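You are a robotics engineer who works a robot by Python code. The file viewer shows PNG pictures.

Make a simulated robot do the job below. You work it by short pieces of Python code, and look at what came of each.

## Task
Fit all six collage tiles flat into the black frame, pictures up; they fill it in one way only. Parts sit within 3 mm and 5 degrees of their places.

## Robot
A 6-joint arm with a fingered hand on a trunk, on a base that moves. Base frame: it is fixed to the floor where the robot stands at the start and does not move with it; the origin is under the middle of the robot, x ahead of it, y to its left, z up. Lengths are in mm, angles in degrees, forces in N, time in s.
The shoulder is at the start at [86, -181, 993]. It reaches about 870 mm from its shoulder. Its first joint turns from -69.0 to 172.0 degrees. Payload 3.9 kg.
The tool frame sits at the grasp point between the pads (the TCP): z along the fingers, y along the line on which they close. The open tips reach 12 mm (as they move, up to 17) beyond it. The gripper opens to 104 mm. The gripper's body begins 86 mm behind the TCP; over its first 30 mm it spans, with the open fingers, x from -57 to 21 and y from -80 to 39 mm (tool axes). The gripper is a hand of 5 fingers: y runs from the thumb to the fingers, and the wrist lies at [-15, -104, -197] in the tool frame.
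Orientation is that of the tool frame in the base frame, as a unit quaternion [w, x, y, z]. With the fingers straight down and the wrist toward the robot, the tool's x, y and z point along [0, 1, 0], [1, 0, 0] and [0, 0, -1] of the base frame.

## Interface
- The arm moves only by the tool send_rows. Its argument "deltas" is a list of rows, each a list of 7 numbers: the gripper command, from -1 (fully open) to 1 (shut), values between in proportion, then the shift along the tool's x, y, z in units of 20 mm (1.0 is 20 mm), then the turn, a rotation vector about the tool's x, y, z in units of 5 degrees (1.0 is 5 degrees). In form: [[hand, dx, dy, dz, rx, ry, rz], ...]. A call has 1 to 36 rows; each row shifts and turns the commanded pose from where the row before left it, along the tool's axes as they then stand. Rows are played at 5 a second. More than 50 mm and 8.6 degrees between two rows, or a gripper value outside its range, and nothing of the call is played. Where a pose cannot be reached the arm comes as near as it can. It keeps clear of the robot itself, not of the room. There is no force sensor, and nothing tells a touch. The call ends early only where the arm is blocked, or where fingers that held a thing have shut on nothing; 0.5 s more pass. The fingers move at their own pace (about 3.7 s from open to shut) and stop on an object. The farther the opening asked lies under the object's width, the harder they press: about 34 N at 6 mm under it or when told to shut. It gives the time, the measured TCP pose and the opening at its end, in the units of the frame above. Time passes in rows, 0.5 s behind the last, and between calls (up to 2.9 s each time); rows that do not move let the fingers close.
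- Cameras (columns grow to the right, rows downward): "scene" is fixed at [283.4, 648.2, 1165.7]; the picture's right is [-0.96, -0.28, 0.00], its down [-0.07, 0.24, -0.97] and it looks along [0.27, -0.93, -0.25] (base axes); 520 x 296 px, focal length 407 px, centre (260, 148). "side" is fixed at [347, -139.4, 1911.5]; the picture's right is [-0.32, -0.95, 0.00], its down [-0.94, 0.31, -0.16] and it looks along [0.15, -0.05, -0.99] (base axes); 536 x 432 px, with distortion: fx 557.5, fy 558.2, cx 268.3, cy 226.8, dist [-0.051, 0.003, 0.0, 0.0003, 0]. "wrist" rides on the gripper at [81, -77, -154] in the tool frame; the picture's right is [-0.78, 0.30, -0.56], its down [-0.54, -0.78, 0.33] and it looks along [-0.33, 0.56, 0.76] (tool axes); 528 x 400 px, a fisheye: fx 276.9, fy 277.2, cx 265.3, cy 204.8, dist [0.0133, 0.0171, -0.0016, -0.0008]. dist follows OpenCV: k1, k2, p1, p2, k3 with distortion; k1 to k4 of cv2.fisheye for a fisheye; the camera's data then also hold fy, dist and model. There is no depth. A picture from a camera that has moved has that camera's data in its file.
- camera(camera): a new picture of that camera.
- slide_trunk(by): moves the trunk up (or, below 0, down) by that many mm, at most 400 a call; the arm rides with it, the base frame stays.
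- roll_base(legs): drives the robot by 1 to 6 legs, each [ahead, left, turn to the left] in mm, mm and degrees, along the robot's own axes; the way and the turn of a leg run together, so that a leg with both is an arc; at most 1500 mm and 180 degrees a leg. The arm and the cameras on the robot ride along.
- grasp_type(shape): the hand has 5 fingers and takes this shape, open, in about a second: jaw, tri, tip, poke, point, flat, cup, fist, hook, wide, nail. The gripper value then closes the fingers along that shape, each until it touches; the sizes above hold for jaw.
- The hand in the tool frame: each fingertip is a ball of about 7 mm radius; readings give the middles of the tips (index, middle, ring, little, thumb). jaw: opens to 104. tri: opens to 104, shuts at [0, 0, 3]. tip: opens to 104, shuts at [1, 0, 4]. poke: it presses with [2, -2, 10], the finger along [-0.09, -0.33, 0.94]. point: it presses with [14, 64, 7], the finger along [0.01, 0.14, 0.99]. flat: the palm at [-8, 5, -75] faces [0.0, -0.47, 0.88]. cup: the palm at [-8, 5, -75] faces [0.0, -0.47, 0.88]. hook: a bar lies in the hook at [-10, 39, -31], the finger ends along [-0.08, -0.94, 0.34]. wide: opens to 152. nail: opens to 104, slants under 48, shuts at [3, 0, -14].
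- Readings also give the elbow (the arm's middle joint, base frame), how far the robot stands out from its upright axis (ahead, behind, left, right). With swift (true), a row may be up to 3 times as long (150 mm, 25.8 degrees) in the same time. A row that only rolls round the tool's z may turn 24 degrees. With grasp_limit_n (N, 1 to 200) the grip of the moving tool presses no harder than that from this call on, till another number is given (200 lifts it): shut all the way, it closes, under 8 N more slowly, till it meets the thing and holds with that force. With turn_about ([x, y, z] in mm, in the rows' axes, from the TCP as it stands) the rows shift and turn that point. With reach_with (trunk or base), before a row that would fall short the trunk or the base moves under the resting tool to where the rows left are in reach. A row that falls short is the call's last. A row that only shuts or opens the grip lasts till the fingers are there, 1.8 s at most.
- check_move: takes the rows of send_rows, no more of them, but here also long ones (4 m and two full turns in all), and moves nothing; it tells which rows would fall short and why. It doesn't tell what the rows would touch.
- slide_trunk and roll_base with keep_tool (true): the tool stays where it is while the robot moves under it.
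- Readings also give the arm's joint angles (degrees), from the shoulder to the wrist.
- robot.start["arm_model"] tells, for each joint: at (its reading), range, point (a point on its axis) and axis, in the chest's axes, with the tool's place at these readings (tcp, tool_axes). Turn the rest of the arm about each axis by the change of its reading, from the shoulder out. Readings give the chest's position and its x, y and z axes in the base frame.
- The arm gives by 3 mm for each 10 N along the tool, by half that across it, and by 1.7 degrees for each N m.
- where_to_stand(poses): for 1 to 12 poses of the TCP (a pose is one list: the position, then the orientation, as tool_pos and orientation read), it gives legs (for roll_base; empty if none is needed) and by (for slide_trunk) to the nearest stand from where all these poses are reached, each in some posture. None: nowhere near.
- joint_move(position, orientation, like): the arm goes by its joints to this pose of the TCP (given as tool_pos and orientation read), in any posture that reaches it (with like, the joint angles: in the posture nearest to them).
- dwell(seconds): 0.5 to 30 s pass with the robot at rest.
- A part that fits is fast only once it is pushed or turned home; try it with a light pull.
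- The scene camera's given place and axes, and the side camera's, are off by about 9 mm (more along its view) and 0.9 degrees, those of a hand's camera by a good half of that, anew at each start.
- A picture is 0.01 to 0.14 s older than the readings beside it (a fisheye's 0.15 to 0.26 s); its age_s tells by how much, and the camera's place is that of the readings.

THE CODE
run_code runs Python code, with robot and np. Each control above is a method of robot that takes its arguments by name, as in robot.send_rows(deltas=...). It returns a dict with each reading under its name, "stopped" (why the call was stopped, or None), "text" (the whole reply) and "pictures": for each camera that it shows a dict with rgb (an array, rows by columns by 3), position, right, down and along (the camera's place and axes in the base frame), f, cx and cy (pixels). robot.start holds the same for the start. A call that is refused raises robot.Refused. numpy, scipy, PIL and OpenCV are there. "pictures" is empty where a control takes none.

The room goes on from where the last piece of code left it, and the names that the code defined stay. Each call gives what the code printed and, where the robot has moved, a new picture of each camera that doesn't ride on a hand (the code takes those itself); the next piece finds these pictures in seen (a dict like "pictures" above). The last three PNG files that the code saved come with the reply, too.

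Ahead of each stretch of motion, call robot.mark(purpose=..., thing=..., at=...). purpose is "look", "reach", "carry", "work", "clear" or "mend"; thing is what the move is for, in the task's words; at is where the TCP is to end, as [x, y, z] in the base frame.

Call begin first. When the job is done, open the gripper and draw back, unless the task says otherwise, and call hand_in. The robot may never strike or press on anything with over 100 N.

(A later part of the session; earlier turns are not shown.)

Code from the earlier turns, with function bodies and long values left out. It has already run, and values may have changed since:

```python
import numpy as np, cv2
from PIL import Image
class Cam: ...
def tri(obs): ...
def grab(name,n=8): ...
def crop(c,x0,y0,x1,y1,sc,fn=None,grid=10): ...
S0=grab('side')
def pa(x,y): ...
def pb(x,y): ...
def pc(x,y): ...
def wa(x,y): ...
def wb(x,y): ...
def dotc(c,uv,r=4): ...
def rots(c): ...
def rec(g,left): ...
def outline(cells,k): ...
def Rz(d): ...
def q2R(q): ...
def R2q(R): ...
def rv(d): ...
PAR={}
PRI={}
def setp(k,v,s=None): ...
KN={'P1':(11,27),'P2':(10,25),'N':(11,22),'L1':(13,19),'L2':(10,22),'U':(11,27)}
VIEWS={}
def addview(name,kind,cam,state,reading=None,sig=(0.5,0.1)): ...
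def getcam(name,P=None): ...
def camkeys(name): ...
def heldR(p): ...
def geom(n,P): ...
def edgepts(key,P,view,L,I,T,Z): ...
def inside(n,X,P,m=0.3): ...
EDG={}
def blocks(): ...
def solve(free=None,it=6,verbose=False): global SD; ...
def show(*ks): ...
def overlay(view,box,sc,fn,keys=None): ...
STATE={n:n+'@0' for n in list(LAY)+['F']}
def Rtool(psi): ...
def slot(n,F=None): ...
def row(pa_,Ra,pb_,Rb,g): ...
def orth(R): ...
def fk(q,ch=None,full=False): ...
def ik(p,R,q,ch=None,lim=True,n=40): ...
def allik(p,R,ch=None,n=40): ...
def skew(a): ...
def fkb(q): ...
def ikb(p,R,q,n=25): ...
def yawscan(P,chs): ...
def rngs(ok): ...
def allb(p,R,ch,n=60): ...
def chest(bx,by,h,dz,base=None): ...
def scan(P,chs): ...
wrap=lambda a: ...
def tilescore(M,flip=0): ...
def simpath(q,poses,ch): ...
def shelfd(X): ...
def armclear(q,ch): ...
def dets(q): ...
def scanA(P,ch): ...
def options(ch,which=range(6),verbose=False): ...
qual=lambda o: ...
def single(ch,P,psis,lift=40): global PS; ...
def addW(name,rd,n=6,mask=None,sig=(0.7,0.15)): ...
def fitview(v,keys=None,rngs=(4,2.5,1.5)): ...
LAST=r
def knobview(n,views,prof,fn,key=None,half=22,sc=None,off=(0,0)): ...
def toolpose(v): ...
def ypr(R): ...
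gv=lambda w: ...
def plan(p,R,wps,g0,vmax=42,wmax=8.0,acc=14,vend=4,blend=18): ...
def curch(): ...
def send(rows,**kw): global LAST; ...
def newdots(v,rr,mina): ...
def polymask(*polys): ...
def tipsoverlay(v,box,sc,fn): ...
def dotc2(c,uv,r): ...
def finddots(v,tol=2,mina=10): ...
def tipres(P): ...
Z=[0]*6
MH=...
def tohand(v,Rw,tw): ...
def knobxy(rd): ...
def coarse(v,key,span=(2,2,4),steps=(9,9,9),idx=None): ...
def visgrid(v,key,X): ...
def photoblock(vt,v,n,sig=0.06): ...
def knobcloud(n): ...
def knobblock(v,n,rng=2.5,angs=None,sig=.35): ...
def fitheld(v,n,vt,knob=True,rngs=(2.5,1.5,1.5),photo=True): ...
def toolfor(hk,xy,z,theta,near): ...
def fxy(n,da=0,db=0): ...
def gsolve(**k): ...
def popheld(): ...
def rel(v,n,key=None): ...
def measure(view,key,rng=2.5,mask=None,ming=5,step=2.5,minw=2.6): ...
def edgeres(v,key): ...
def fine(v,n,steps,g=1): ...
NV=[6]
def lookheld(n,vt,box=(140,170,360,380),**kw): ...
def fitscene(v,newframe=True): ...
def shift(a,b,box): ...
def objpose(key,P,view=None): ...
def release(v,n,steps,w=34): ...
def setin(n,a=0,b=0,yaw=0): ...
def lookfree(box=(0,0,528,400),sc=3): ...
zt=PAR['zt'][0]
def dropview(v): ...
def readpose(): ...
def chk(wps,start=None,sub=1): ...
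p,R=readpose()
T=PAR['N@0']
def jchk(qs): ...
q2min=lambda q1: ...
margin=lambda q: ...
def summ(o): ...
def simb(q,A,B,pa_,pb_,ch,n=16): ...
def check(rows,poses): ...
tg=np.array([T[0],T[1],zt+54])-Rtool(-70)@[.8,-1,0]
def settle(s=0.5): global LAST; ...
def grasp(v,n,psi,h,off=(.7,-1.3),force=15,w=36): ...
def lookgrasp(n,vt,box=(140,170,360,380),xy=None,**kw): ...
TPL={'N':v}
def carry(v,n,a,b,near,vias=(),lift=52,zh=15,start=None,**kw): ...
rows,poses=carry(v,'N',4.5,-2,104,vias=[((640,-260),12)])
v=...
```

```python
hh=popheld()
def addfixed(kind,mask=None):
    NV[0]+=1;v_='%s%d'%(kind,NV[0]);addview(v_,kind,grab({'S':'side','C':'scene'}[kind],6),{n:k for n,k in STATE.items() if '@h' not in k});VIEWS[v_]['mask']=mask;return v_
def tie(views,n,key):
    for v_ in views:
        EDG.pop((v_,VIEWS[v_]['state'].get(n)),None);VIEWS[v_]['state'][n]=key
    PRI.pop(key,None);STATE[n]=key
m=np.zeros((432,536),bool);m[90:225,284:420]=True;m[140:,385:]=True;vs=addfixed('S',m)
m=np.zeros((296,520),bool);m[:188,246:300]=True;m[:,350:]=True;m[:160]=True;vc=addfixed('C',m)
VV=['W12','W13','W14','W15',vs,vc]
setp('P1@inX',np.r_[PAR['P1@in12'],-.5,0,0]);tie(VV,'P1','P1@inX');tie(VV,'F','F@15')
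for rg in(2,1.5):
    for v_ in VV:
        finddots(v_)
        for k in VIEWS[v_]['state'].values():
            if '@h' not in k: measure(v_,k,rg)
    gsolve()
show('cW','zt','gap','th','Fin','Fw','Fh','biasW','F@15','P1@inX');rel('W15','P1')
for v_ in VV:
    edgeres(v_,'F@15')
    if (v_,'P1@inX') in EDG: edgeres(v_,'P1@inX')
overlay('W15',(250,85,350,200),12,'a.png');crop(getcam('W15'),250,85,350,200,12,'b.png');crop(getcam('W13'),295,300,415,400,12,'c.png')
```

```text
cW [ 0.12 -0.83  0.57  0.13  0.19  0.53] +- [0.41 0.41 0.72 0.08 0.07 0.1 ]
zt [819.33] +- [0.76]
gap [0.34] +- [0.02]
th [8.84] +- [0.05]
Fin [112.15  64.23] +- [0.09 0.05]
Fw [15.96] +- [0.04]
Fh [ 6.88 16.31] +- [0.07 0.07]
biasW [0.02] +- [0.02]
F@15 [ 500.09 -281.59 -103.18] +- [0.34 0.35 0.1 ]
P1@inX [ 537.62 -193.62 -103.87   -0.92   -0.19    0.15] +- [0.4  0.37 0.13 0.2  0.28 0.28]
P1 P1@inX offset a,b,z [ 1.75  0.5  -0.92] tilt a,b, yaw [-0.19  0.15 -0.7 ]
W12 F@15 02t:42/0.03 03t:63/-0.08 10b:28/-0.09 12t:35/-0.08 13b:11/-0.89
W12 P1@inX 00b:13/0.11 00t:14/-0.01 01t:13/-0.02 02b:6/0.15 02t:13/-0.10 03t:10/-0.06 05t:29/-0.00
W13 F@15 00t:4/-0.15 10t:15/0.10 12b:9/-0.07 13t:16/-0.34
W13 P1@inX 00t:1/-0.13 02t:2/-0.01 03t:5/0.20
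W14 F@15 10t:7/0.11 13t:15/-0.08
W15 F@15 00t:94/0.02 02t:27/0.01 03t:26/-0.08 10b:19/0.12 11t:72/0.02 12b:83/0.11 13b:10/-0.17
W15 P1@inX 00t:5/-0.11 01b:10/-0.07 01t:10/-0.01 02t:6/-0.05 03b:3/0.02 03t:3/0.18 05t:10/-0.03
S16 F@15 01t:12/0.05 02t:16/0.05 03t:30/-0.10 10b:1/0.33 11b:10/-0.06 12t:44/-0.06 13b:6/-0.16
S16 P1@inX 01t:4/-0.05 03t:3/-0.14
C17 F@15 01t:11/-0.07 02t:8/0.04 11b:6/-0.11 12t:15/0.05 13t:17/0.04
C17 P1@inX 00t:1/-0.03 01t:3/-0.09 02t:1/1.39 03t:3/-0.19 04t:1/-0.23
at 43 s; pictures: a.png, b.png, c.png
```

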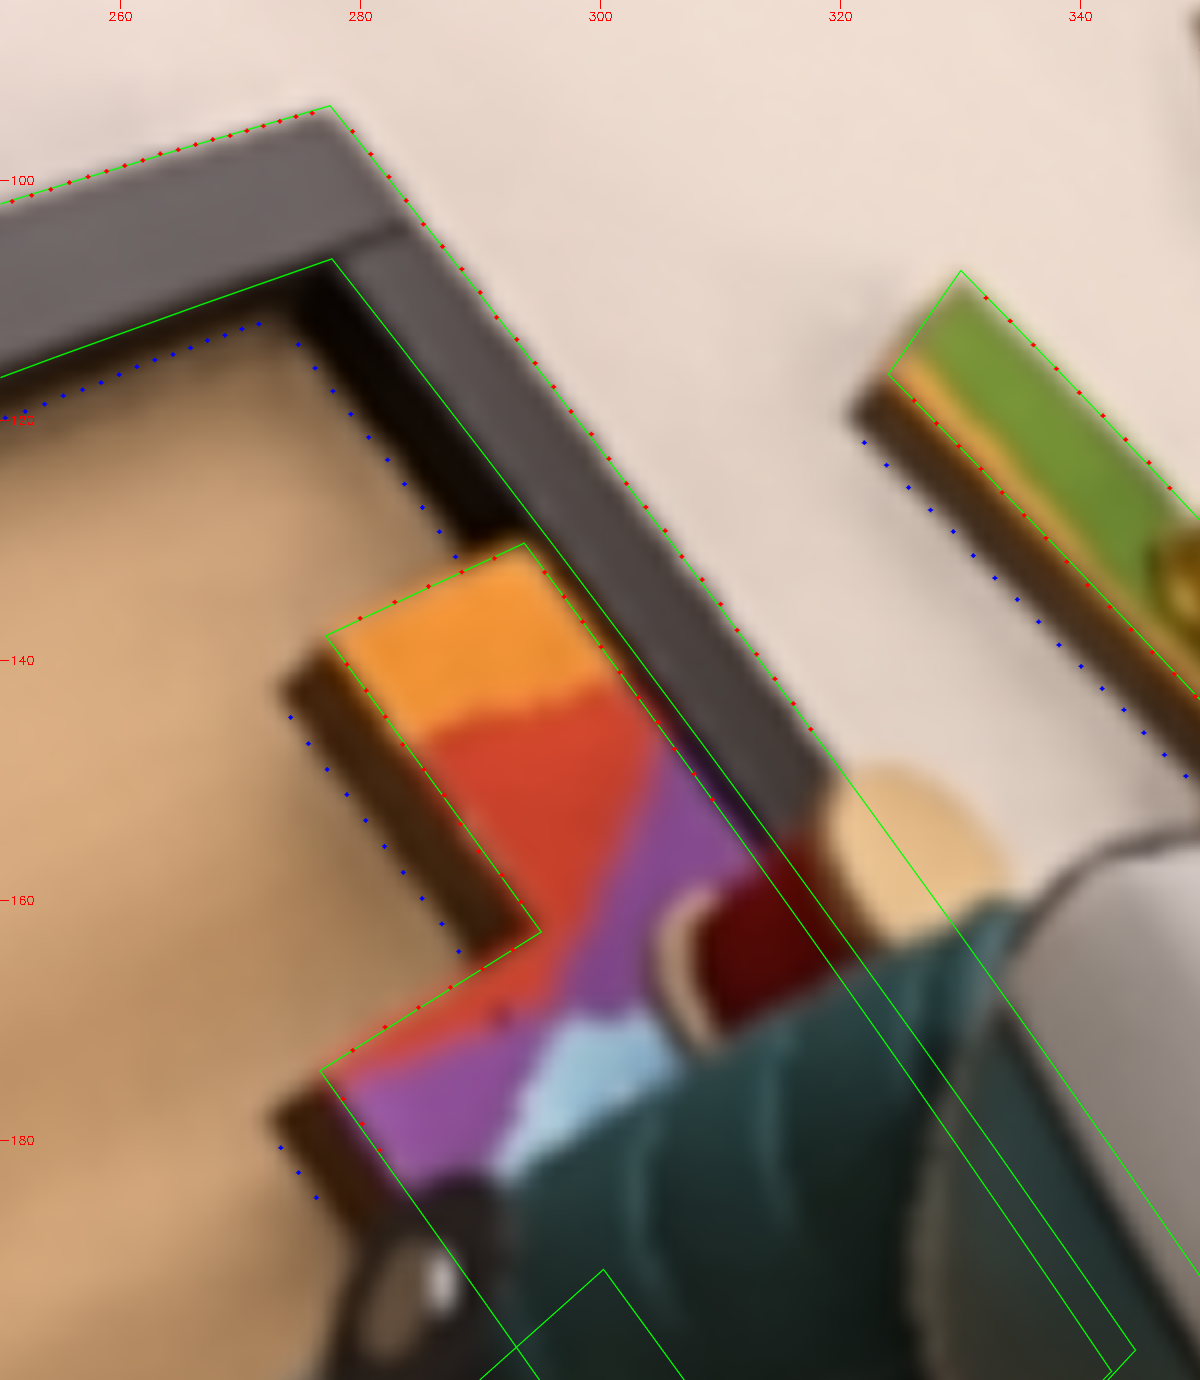

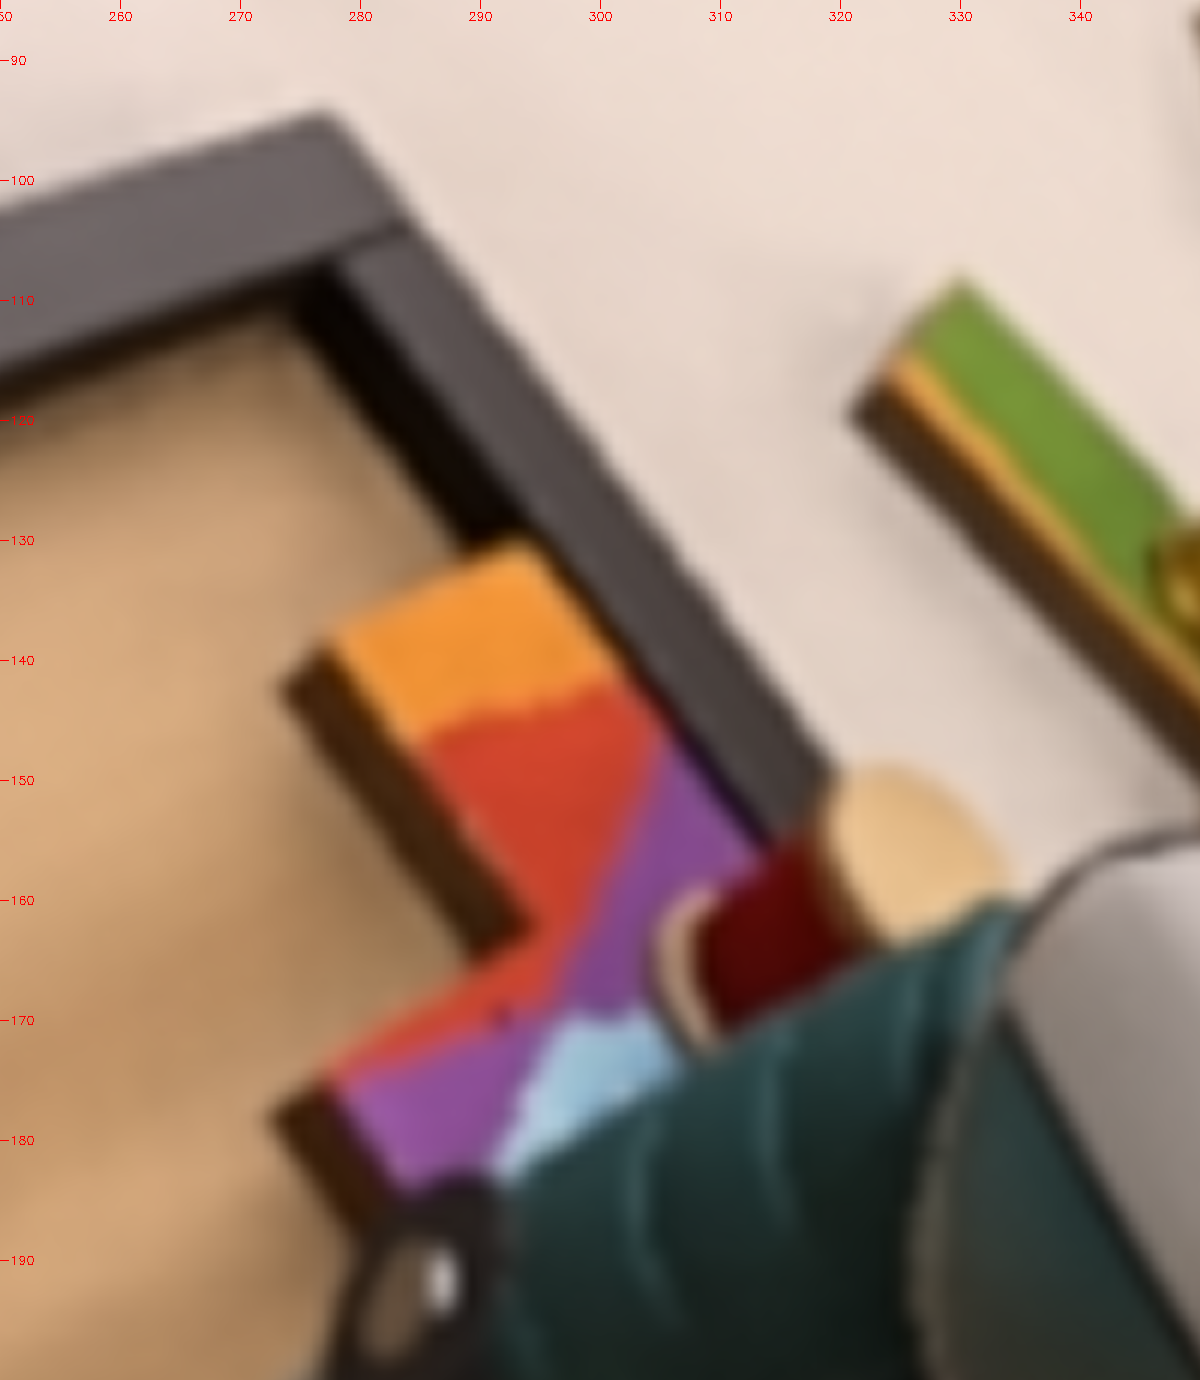

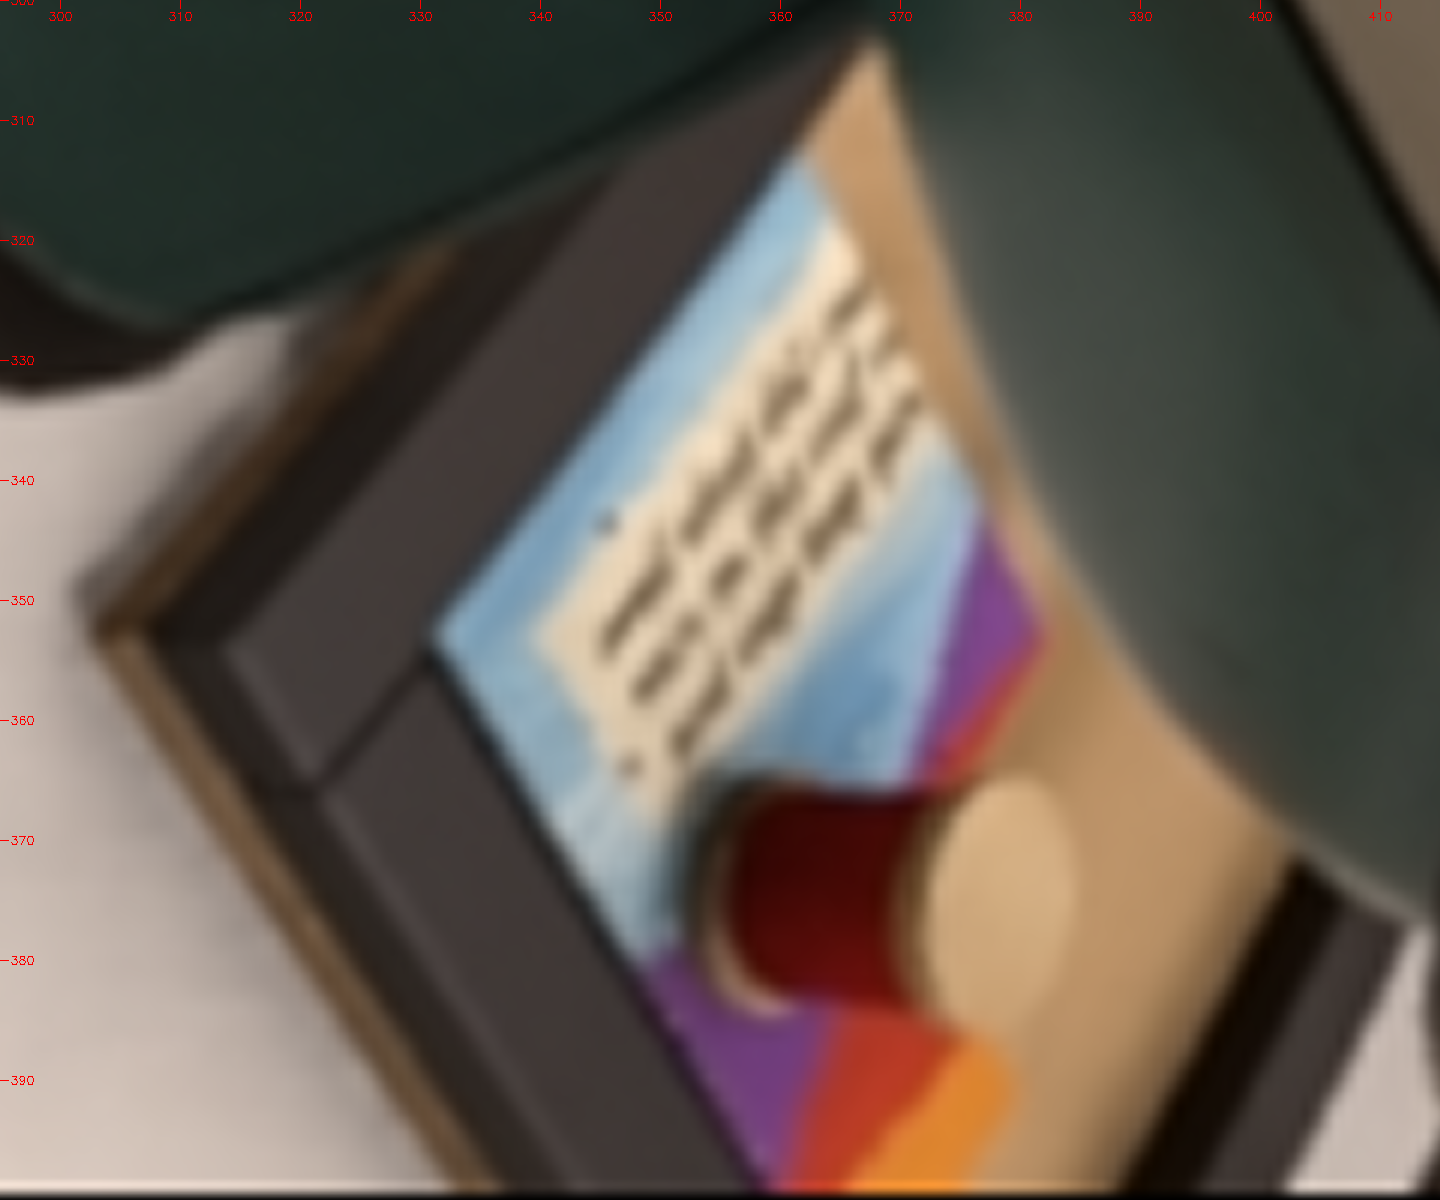

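```python
PRI['Fh']=(np.array([6,16.]),np.array([.02,1]));setp('P1@in15',PAR['P1@inX'][:3]);tie(VV,'P1','P1@in15')
for rg in(1.5,):
    gsolve()
    for v_ in VV:
        for k in VIEWS[v_]['state'].values():
            if '@h' not in k: measure(v_,k,rg)
    gsolve()
show('cW','zt','gap','th','Fin','Fw','Fh','biasW','F@15');rel('W15','P1')
for v_ in ['S0','W0','W2','W3','W6']+VV: edgeres(v_,VIEWS[v_]['state']['F'])
for v_ in('W7','W8','W9','W10'):
    fitheld(v_,'P1','W4',rngs=(1.5,));rel(v_,'P1');popheld()
v='W15';fitheld(v,'N',TPL['N']);rel(v,'N')
```

```text
cW [-0.03 -0.64  0.3   0.17  0.23  0.54] +- [0.41 0.41 0.72 0.08 0.07 0.1 ]
zt [819.81] +- [0.76]
gap [0.34] +- [0.02]
th [8.77] +- [0.04]
Fin [112.27  64.43] +- [0.09 0.05]
Fw [15.84] +- [0.04]
Fh [ 6.03 15.85] +- [0.02 0.06]
biasW [0.04] +- [0.02]
F@15 [ 500.22 -281.56 -103.15] +- [0.34 0.35 0.1 ]
P1 P1@in15 offset a,b,z [1.84 0.33 0.  ] tilt a,b, yaw [ 0.    0.   -0.67]
S0 F@0 01t:30/-0.01 02t:50/0.10 03t:30/-0.07 10b:43/-0.03 11b:24/0.06 12t:44/-0.14 13b:24/-0.10
W0 F@0 01t:27/-0.05 02t:47/0.14 03t:27/-0.02 10b:41/0.10 11b:21/-0.03 12t:48/-0.02 13b:21/0.19
W2 F@0 00t:62/-0.30 01t:55/0.07 02t:49/0.09 10b:46/0.11 11b:45/0.03 12t:55/-0.28
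W3 F@0 01t:15/0.09 10t:82/-0.03 11b:17/0.05
W6 F@0 02t:29/0.01 03t:50/0.04 10b:26/0.09 12t:41/-0.04 13b:16/0.05
W12 F@15 02t:42/0.01 03t:63/-0.06 10b:28/0.05 12t:35/-0.10 13b:14/-0.88
W13 F@15 00t:4/-0.02 10t:15/-0.10 12b:8/-0.02 13t:16/-0.43
W14 F@15 10t:7/0.12 13t:14/-0.19
W15 F@15 00t:94/0.02 02t:27/0.01 03t:26/-0.11 10b:18/0.06 11t:73/0.01 12b:83/0.13 13b:10/0.11
S16 F@15 01t:12/0.04 02t:16/0.17 03t:30/-0.05 11b:10/-0.03 12t:44/-0.06 13b:6/-0.19
C17 F@15 01t:11/-0.04 02t:8/0.01 11b:6/0.06 12t:15/0.05 13t:17/-0.12
W7-P1@h7:100/0.48 photo-W7-P1@h7:4938/0.47 knob-W7-P1@h7:24/0.60
P1@h7 [   1.74   -1.9    21.42    2.93    2.19 -136.62] +- [0.12 0.08 0.15 0.18 0.17 0.1 ]
P1 P1@h7 offset a,b,z [ 1.52 -0.64  0.32] tilt a,b, yaw [-0.34  0.48  0.68]
W8-P1@h8:93/0.43 photo-W8-P1@h8:4950/0.47 knob-W8-P1@h8:24/0.74
P1@h8 [   1.74   -2.     21.28    2.85    2.06 -136.49] +- [0.12 0.07 0.15 0.18 0.16 0.1 ]
P1 P1@h8 offset a,b,z [ 1.27 -0.03  0.69] tilt a,b, yaw [-0.25  0.53  0.33]
W9-P1@h9:82/0.45 photo-W9-P1@h9:4950/0.46 knob-W9-P1@h9:24/0.63
P1@h9 [   1.72   -2.02   21.31    2.82    2.18 -136.56] +- [0.13 0.08 0.15 0.19 0.17 0.1 ]
P1 P1@h9 offset a,b,z [1.04 0.22 0.96] tilt a,b, yaw [-0.31  0.46  0.12]
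W10-P1@h10:98/0.47 photo-W10-P1@h10:4917/0.46 knob-W10-P1@h10:24/0.51
P1@h10 [   2.     -2.22   21.57    3.07    3.17 -136.06] +- [0.12 0.08 0.15 0.18 0.18 0.1 ]
P1 P1@h10 offset a,b,z [0.64 0.07 2.09] tilt a,b, yaw [-0.98 -0.39  0.04]
W15-N@h15:105/0.44 photo-W15-N@h15:7761/0.25
N@h15 [ -0.49   2.08  21.15  -1.14  -0.18 155.31] +- [0.08 0.13 0.22 0.24 0.17 0.04]
N N@h15 offset a,b,z [ 5.76 -3.92 16.92] tilt a,b, yaw [-1.33 -0.3   2.18]
at 43 s; pictures: none, as the robot has not moved
```

```python
rows,poses=fine(v,'N',[(5.2,-3,15,-.7,-.1,1.1),(4.6,-1.8,11.5),(4.5,-1.5,6),(4,-.9,2.8),(2,-.1,2.2),(.2,.1,2),(-1.1,.1,1.8)])
if check(rows,poses):
    robot.mark(purpose='carry',thing='collage tile with the white knob',at=poses[-1][0].tolist())
    r=send(rows);settle();print('aim',poses[-1][0].round(2),ypr(poses[-1][1]));v=lookheld('N',TPL['N'],box=(140,110,360,380))
```

```text
7 rows {'ok': True, 'mg': 21.2, 'sg': 0.31, 'dq': 1.7, 'end': [3.0, 37.0, 94.0, 74.0, -93.0, -82.0]} shelf 93.0 | every row is in reach
stopped None t 44.8 pos [542.3, -324.8, 849.4] ypr [101.59  -0.37   1.34] w 11.8 tips [[8.7, 12.9, 4.1], [-8.5, 10.4, 3.2], [-0.7, -14.1, 1.3]] q [2.4, 37.4, 0.0, 95.0, 74.4, -92.9, -81.2] [-439.0, 18.0]
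["joints allow a turn about the tool's z of: [150.0, -20.0]"]
settled t 45.4 pos [542.4, -324.8, 849.4] [101.59  -0.37   1.34] w 11.8 [[8.7, 12.9, 4.1], [-8.5, 10.4, 3.2], [-0.7, -14.1, 1.3]] [2.4, 37.4, 0.0, 94.9, 74.4, -93.0, -81.2]
aim [ 540.35 -324.57  848.8 ] [101.55  -0.4    1.08]
cam in tool [  83.   -76.5 -153.3]
W18-N@h18:109/0.31 photo-W18-N@h18:7746/0.24
N@h18 [ -0.75   1.6   20.71  -1.52   0.08 155.49] +- [0.08 0.12 0.22 0.24 0.16 0.04]
dot-W18:4/0.63 W18-L1@0:26/0.36 W18-L2@0:56/0.28 W18-U@0:54/0.26 W18-P1@in18:54/0.12 W18-F@18:354/0.44
vW18 [-1.07 -1.02 -0.45 -0.16  0.14 -0.03] +- [0.2  0.24 0.11 0.04 0.03 0.03]
frame moved [-0.36 -0.3 ] -0.07
P1 P1@in18 offset a,b,z [1.42 0.33 0.  ] tilt a,b, yaw [ 0.    0.   -0.24]
N N@h18 offset a,b,z [0.   0.64 2.47] tilt a,b, yaw [ 0.46 -0.05  0.13]
tool [ 540.   -324.97  849.04] [101.42  -0.38   1.08]
at 45 s; pictures: scene, side, b.png
```

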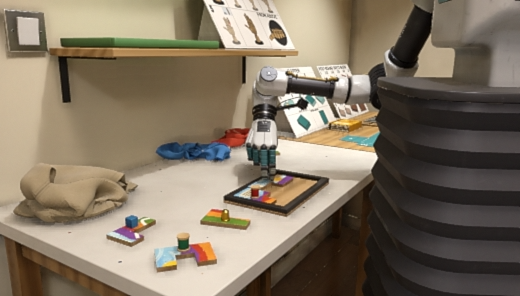

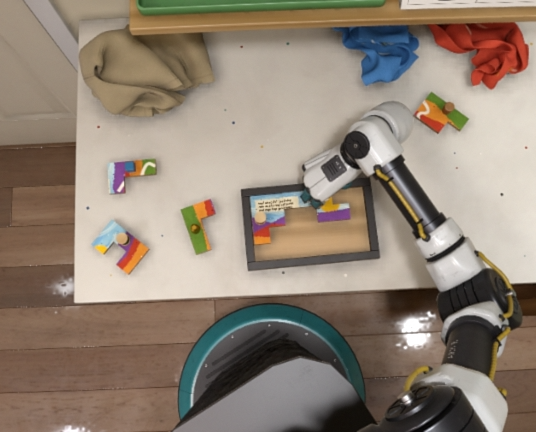

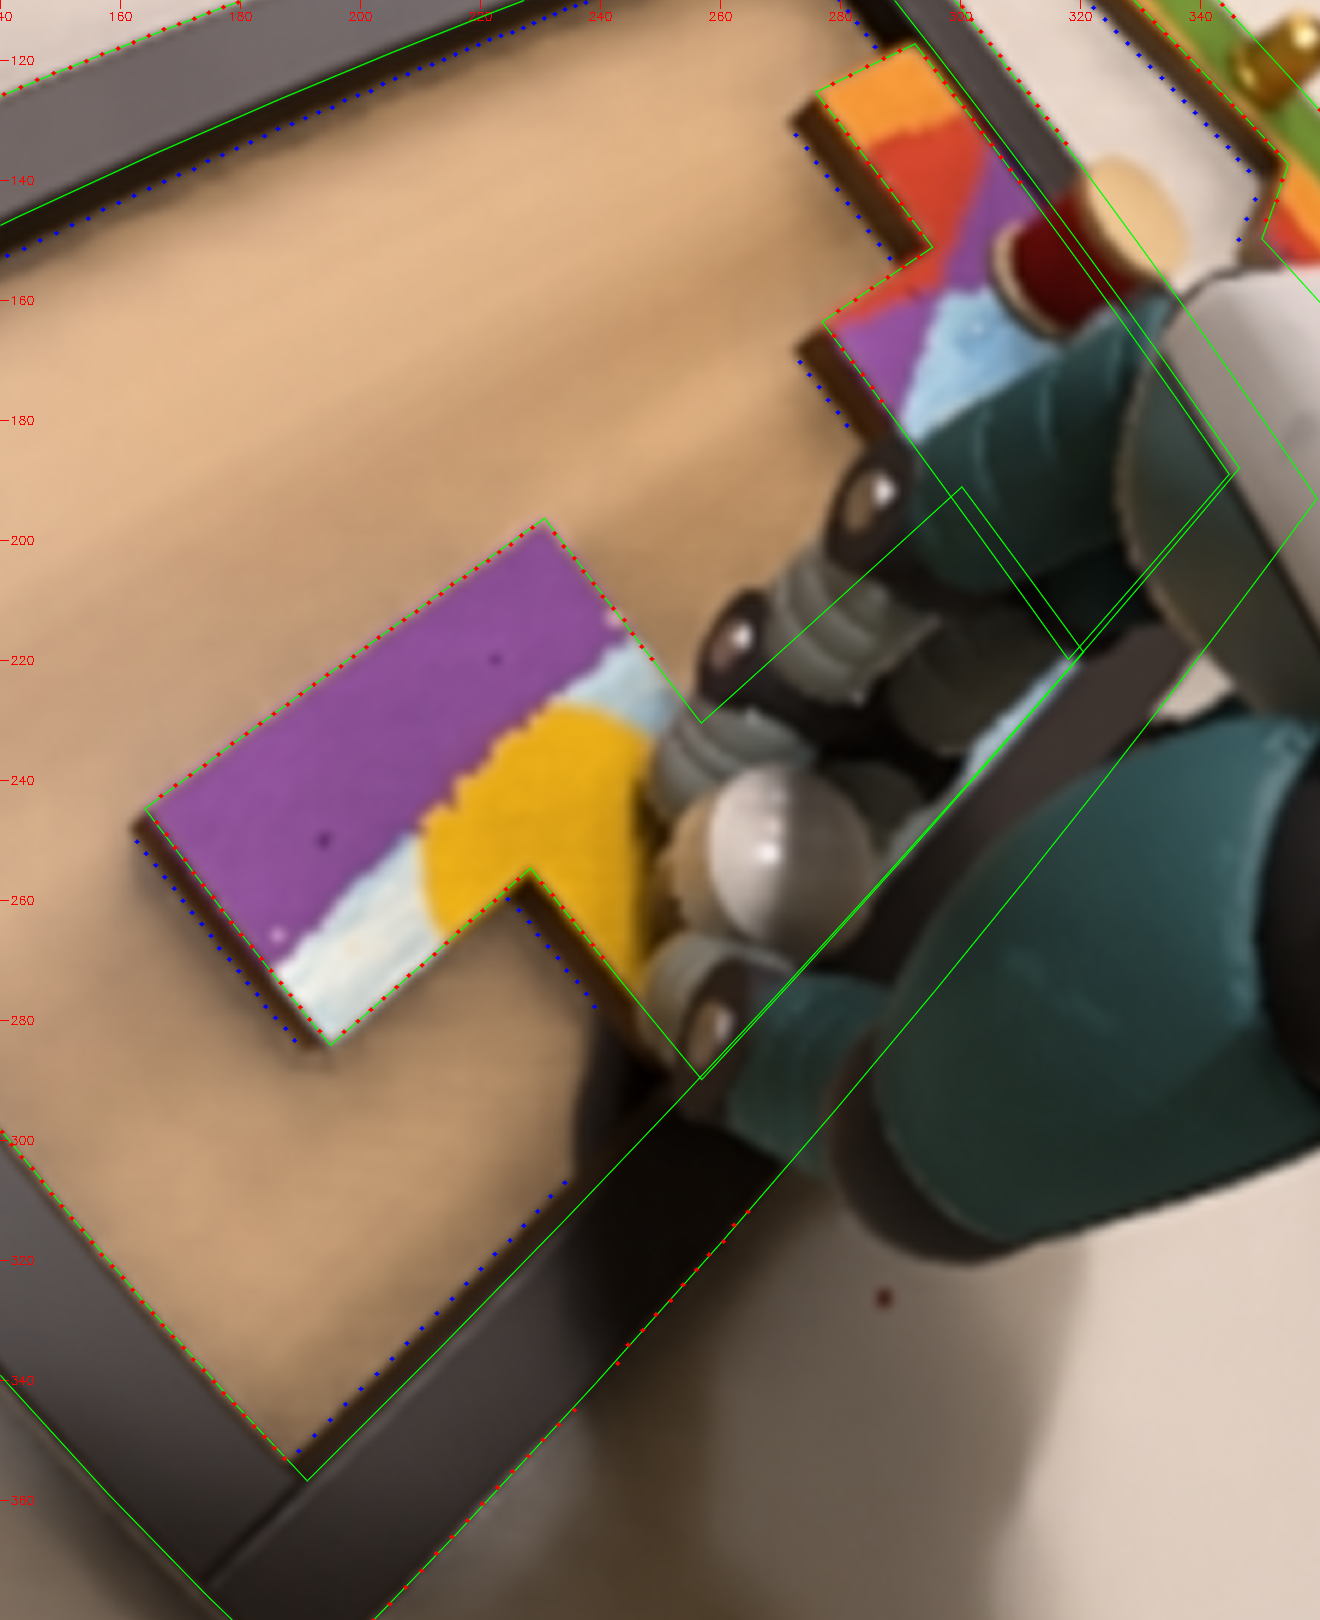

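```python
S2=grab('side');C2=grab('scene');Sa=VIEWS['S16']['cam']
for nm,box in(('frame TL',(236,182,251,200)),('frame BL',(242,250,262,276)),('frame BR',(362,240,388,264)),('P1 text',(254,198,280,212)),('P1 lower',(255,222,276,248)),('L2',(175,195,220,258))): print(nm,shift(Sa,S2,box),shift(S0,S2,box) if nm[0]=='f' else '')
Image.fromarray(np.concatenate([crop(Sa,235,170,390,275,8),crop(S2,235,170,390,275,8)])).save('a.png')
```

```text
frame TL (array([-0.19, -0.13], dtype=float32), 0.996) (array([-1.57, -0.32], dtype=float32), 0.997)
frame BL (array([-0.02, -0.12], dtype=float32), 0.999) (array([-1.67, -0.31], dtype=float32), 0.997)
frame BR (array([-0.04, -0.13], dtype=float32), 0.999) (array([-1.71, -0.27], dtype=float32), 0.997)
P1 text (array([-0.72, -0.04], dtype=float32), 0.915) 
P1 lower (array([-0.32,  0.05], dtype=float32), 0.991) 
L2 (array([-0.01,  0.01], dtype=float32), 1.0)
at 45 s; pictures: a.png
```

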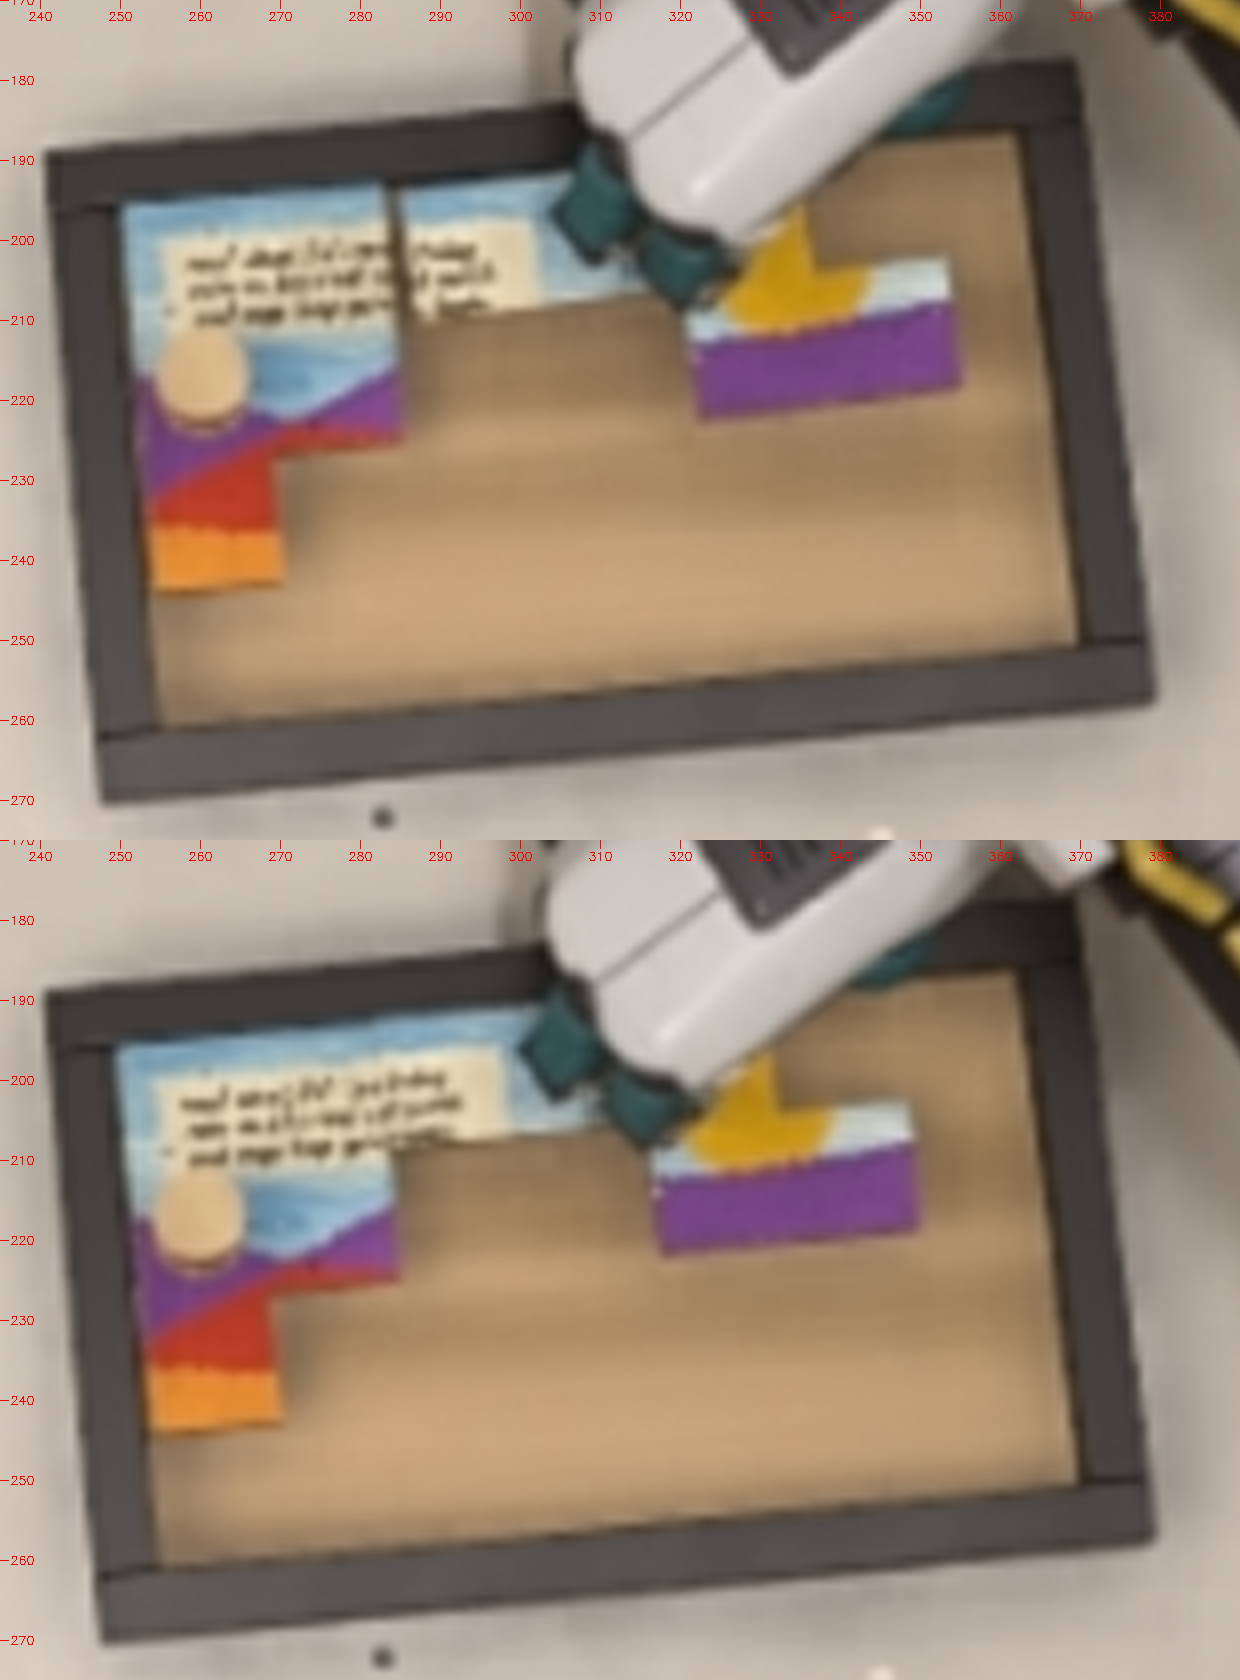

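```python
rows,(p,R)=release(v,'N',[(-1.3,.3,1.8,.2,0,0),(-1.3,.3,1.4,.2,0,0),(-.4,.4,.6,.2,0,0)],w=32)
zt=PAR['zt'][0];T=PAR['P2@0'];tg=np.array([T[0],T[1],zt+52])-Rtool(15)@[.7,-1,0]
rows2,poses=plan(p,R,[(p+[0,0,44],101,42),(p*.55+tg*.45+[-15,0,30],45,42),(tg+[0,0,14],15,42),(tg,15,42)],34,vmax=38,acc=12)
if check(rows+rows2,poses):
    robot.mark(purpose='carry',thing='collage tile with the white knob',at=p.tolist());r=send(rows)
    if not r['stopped']:
        robot.mark(purpose='reach',thing='collage tile with the cork',at=(tg-[0,0,26]).tolist());r=send(rows2);settle()
        setin('N',-.4,.4);v=lookfree();print('aim',tg);edgeres(v,'P2@0')
        knobview('P2',[v,'W13'],[(8,0),(9.5,23)],'b.png');crop(grab('side'),235,170,390,275,8,'c.png')
```

```text
20 rows {'ok': True, 'mg': 22.6, 'sg': 0.11, 'dq': 8.6, 'end': [-3.0, 61.0, 65.0, 86.0, -43.0, -35.0]} shelf 58.0 | every row is in reach
stopped None t 47.2 pos [542.6, -324.7, 847.7] ypr [101.48  -0.35   1.23] w 35.0 tips [[9.0, 22.9, 3.3], [-8.5, 23.8, 3.7], [-0.1, -24.1, 2.1]] q [2.3, 37.2, 0.0, 95.0, 74.1, -92.8, -81.1] [-439.0, 18.0]
["joints allow a turn about the tool's z of: [150.0, -20.0]"]
stopped None t 51.6 pos [637.9, -622.8, 872.4] ypr [15.37  0.21  0.27] w 42.3 tips [[8.6, 27.4, 3.9], [-7.5, 27.7, 3.2], [0.1, -28.3, 3.0]] q [-3.5, 62.0, 0.0, 66.1, 85.6, -43.0, -34.1] [-439.0, 18.0]
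["joints allow a turn about the tool's z of: [140.0, -20.0]"]
settled t 52.1 pos [637.7, -622.9, 872.5] [15.37  0.21  0.27] w 42.3 [[8.6, 27.4, 3.9], [-7.5, 27.7, 3.2], [0.1, -28.3, 3.0]] [-3.6, 62.0, 0.0, 66.2, 85.7, -42.9, -34.1]
cam in tool [  81.6  -79.2 -153.2]
dot-W19:12/0.46 W19-P2@0:135/0.43
vW19 [-1.61 -0.74  0.18  0.01  0.02  0.1 ] +- [0.29 0.18 0.14 0.04 0.08 0.04]
frame moved [0. 0.] 0.0
P1 P1@in18 offset a,b,z [1.42 0.33 0.  ] tilt a,b, yaw [ 0.    0.   -0.24]
N N@in18 offset a,b,z [-0.4  0.4  0. ] tilt a,b, yaw [0. 0. 0.]
tool [ 635.33 -621.96  871.09] [15.32  0.09  0.21]
aim [ 633.81846077 -622.89956276  871.80809329]
W19 P2@0 00t:11/-0.18 01t:26/0.11 02b:30/0.02 02t:28/-0.10 04b:14/0.02 04t:14/-0.02 05t:12/0.11
at 52 s; pictures: scene, side, a.png, b.png, c.png
```

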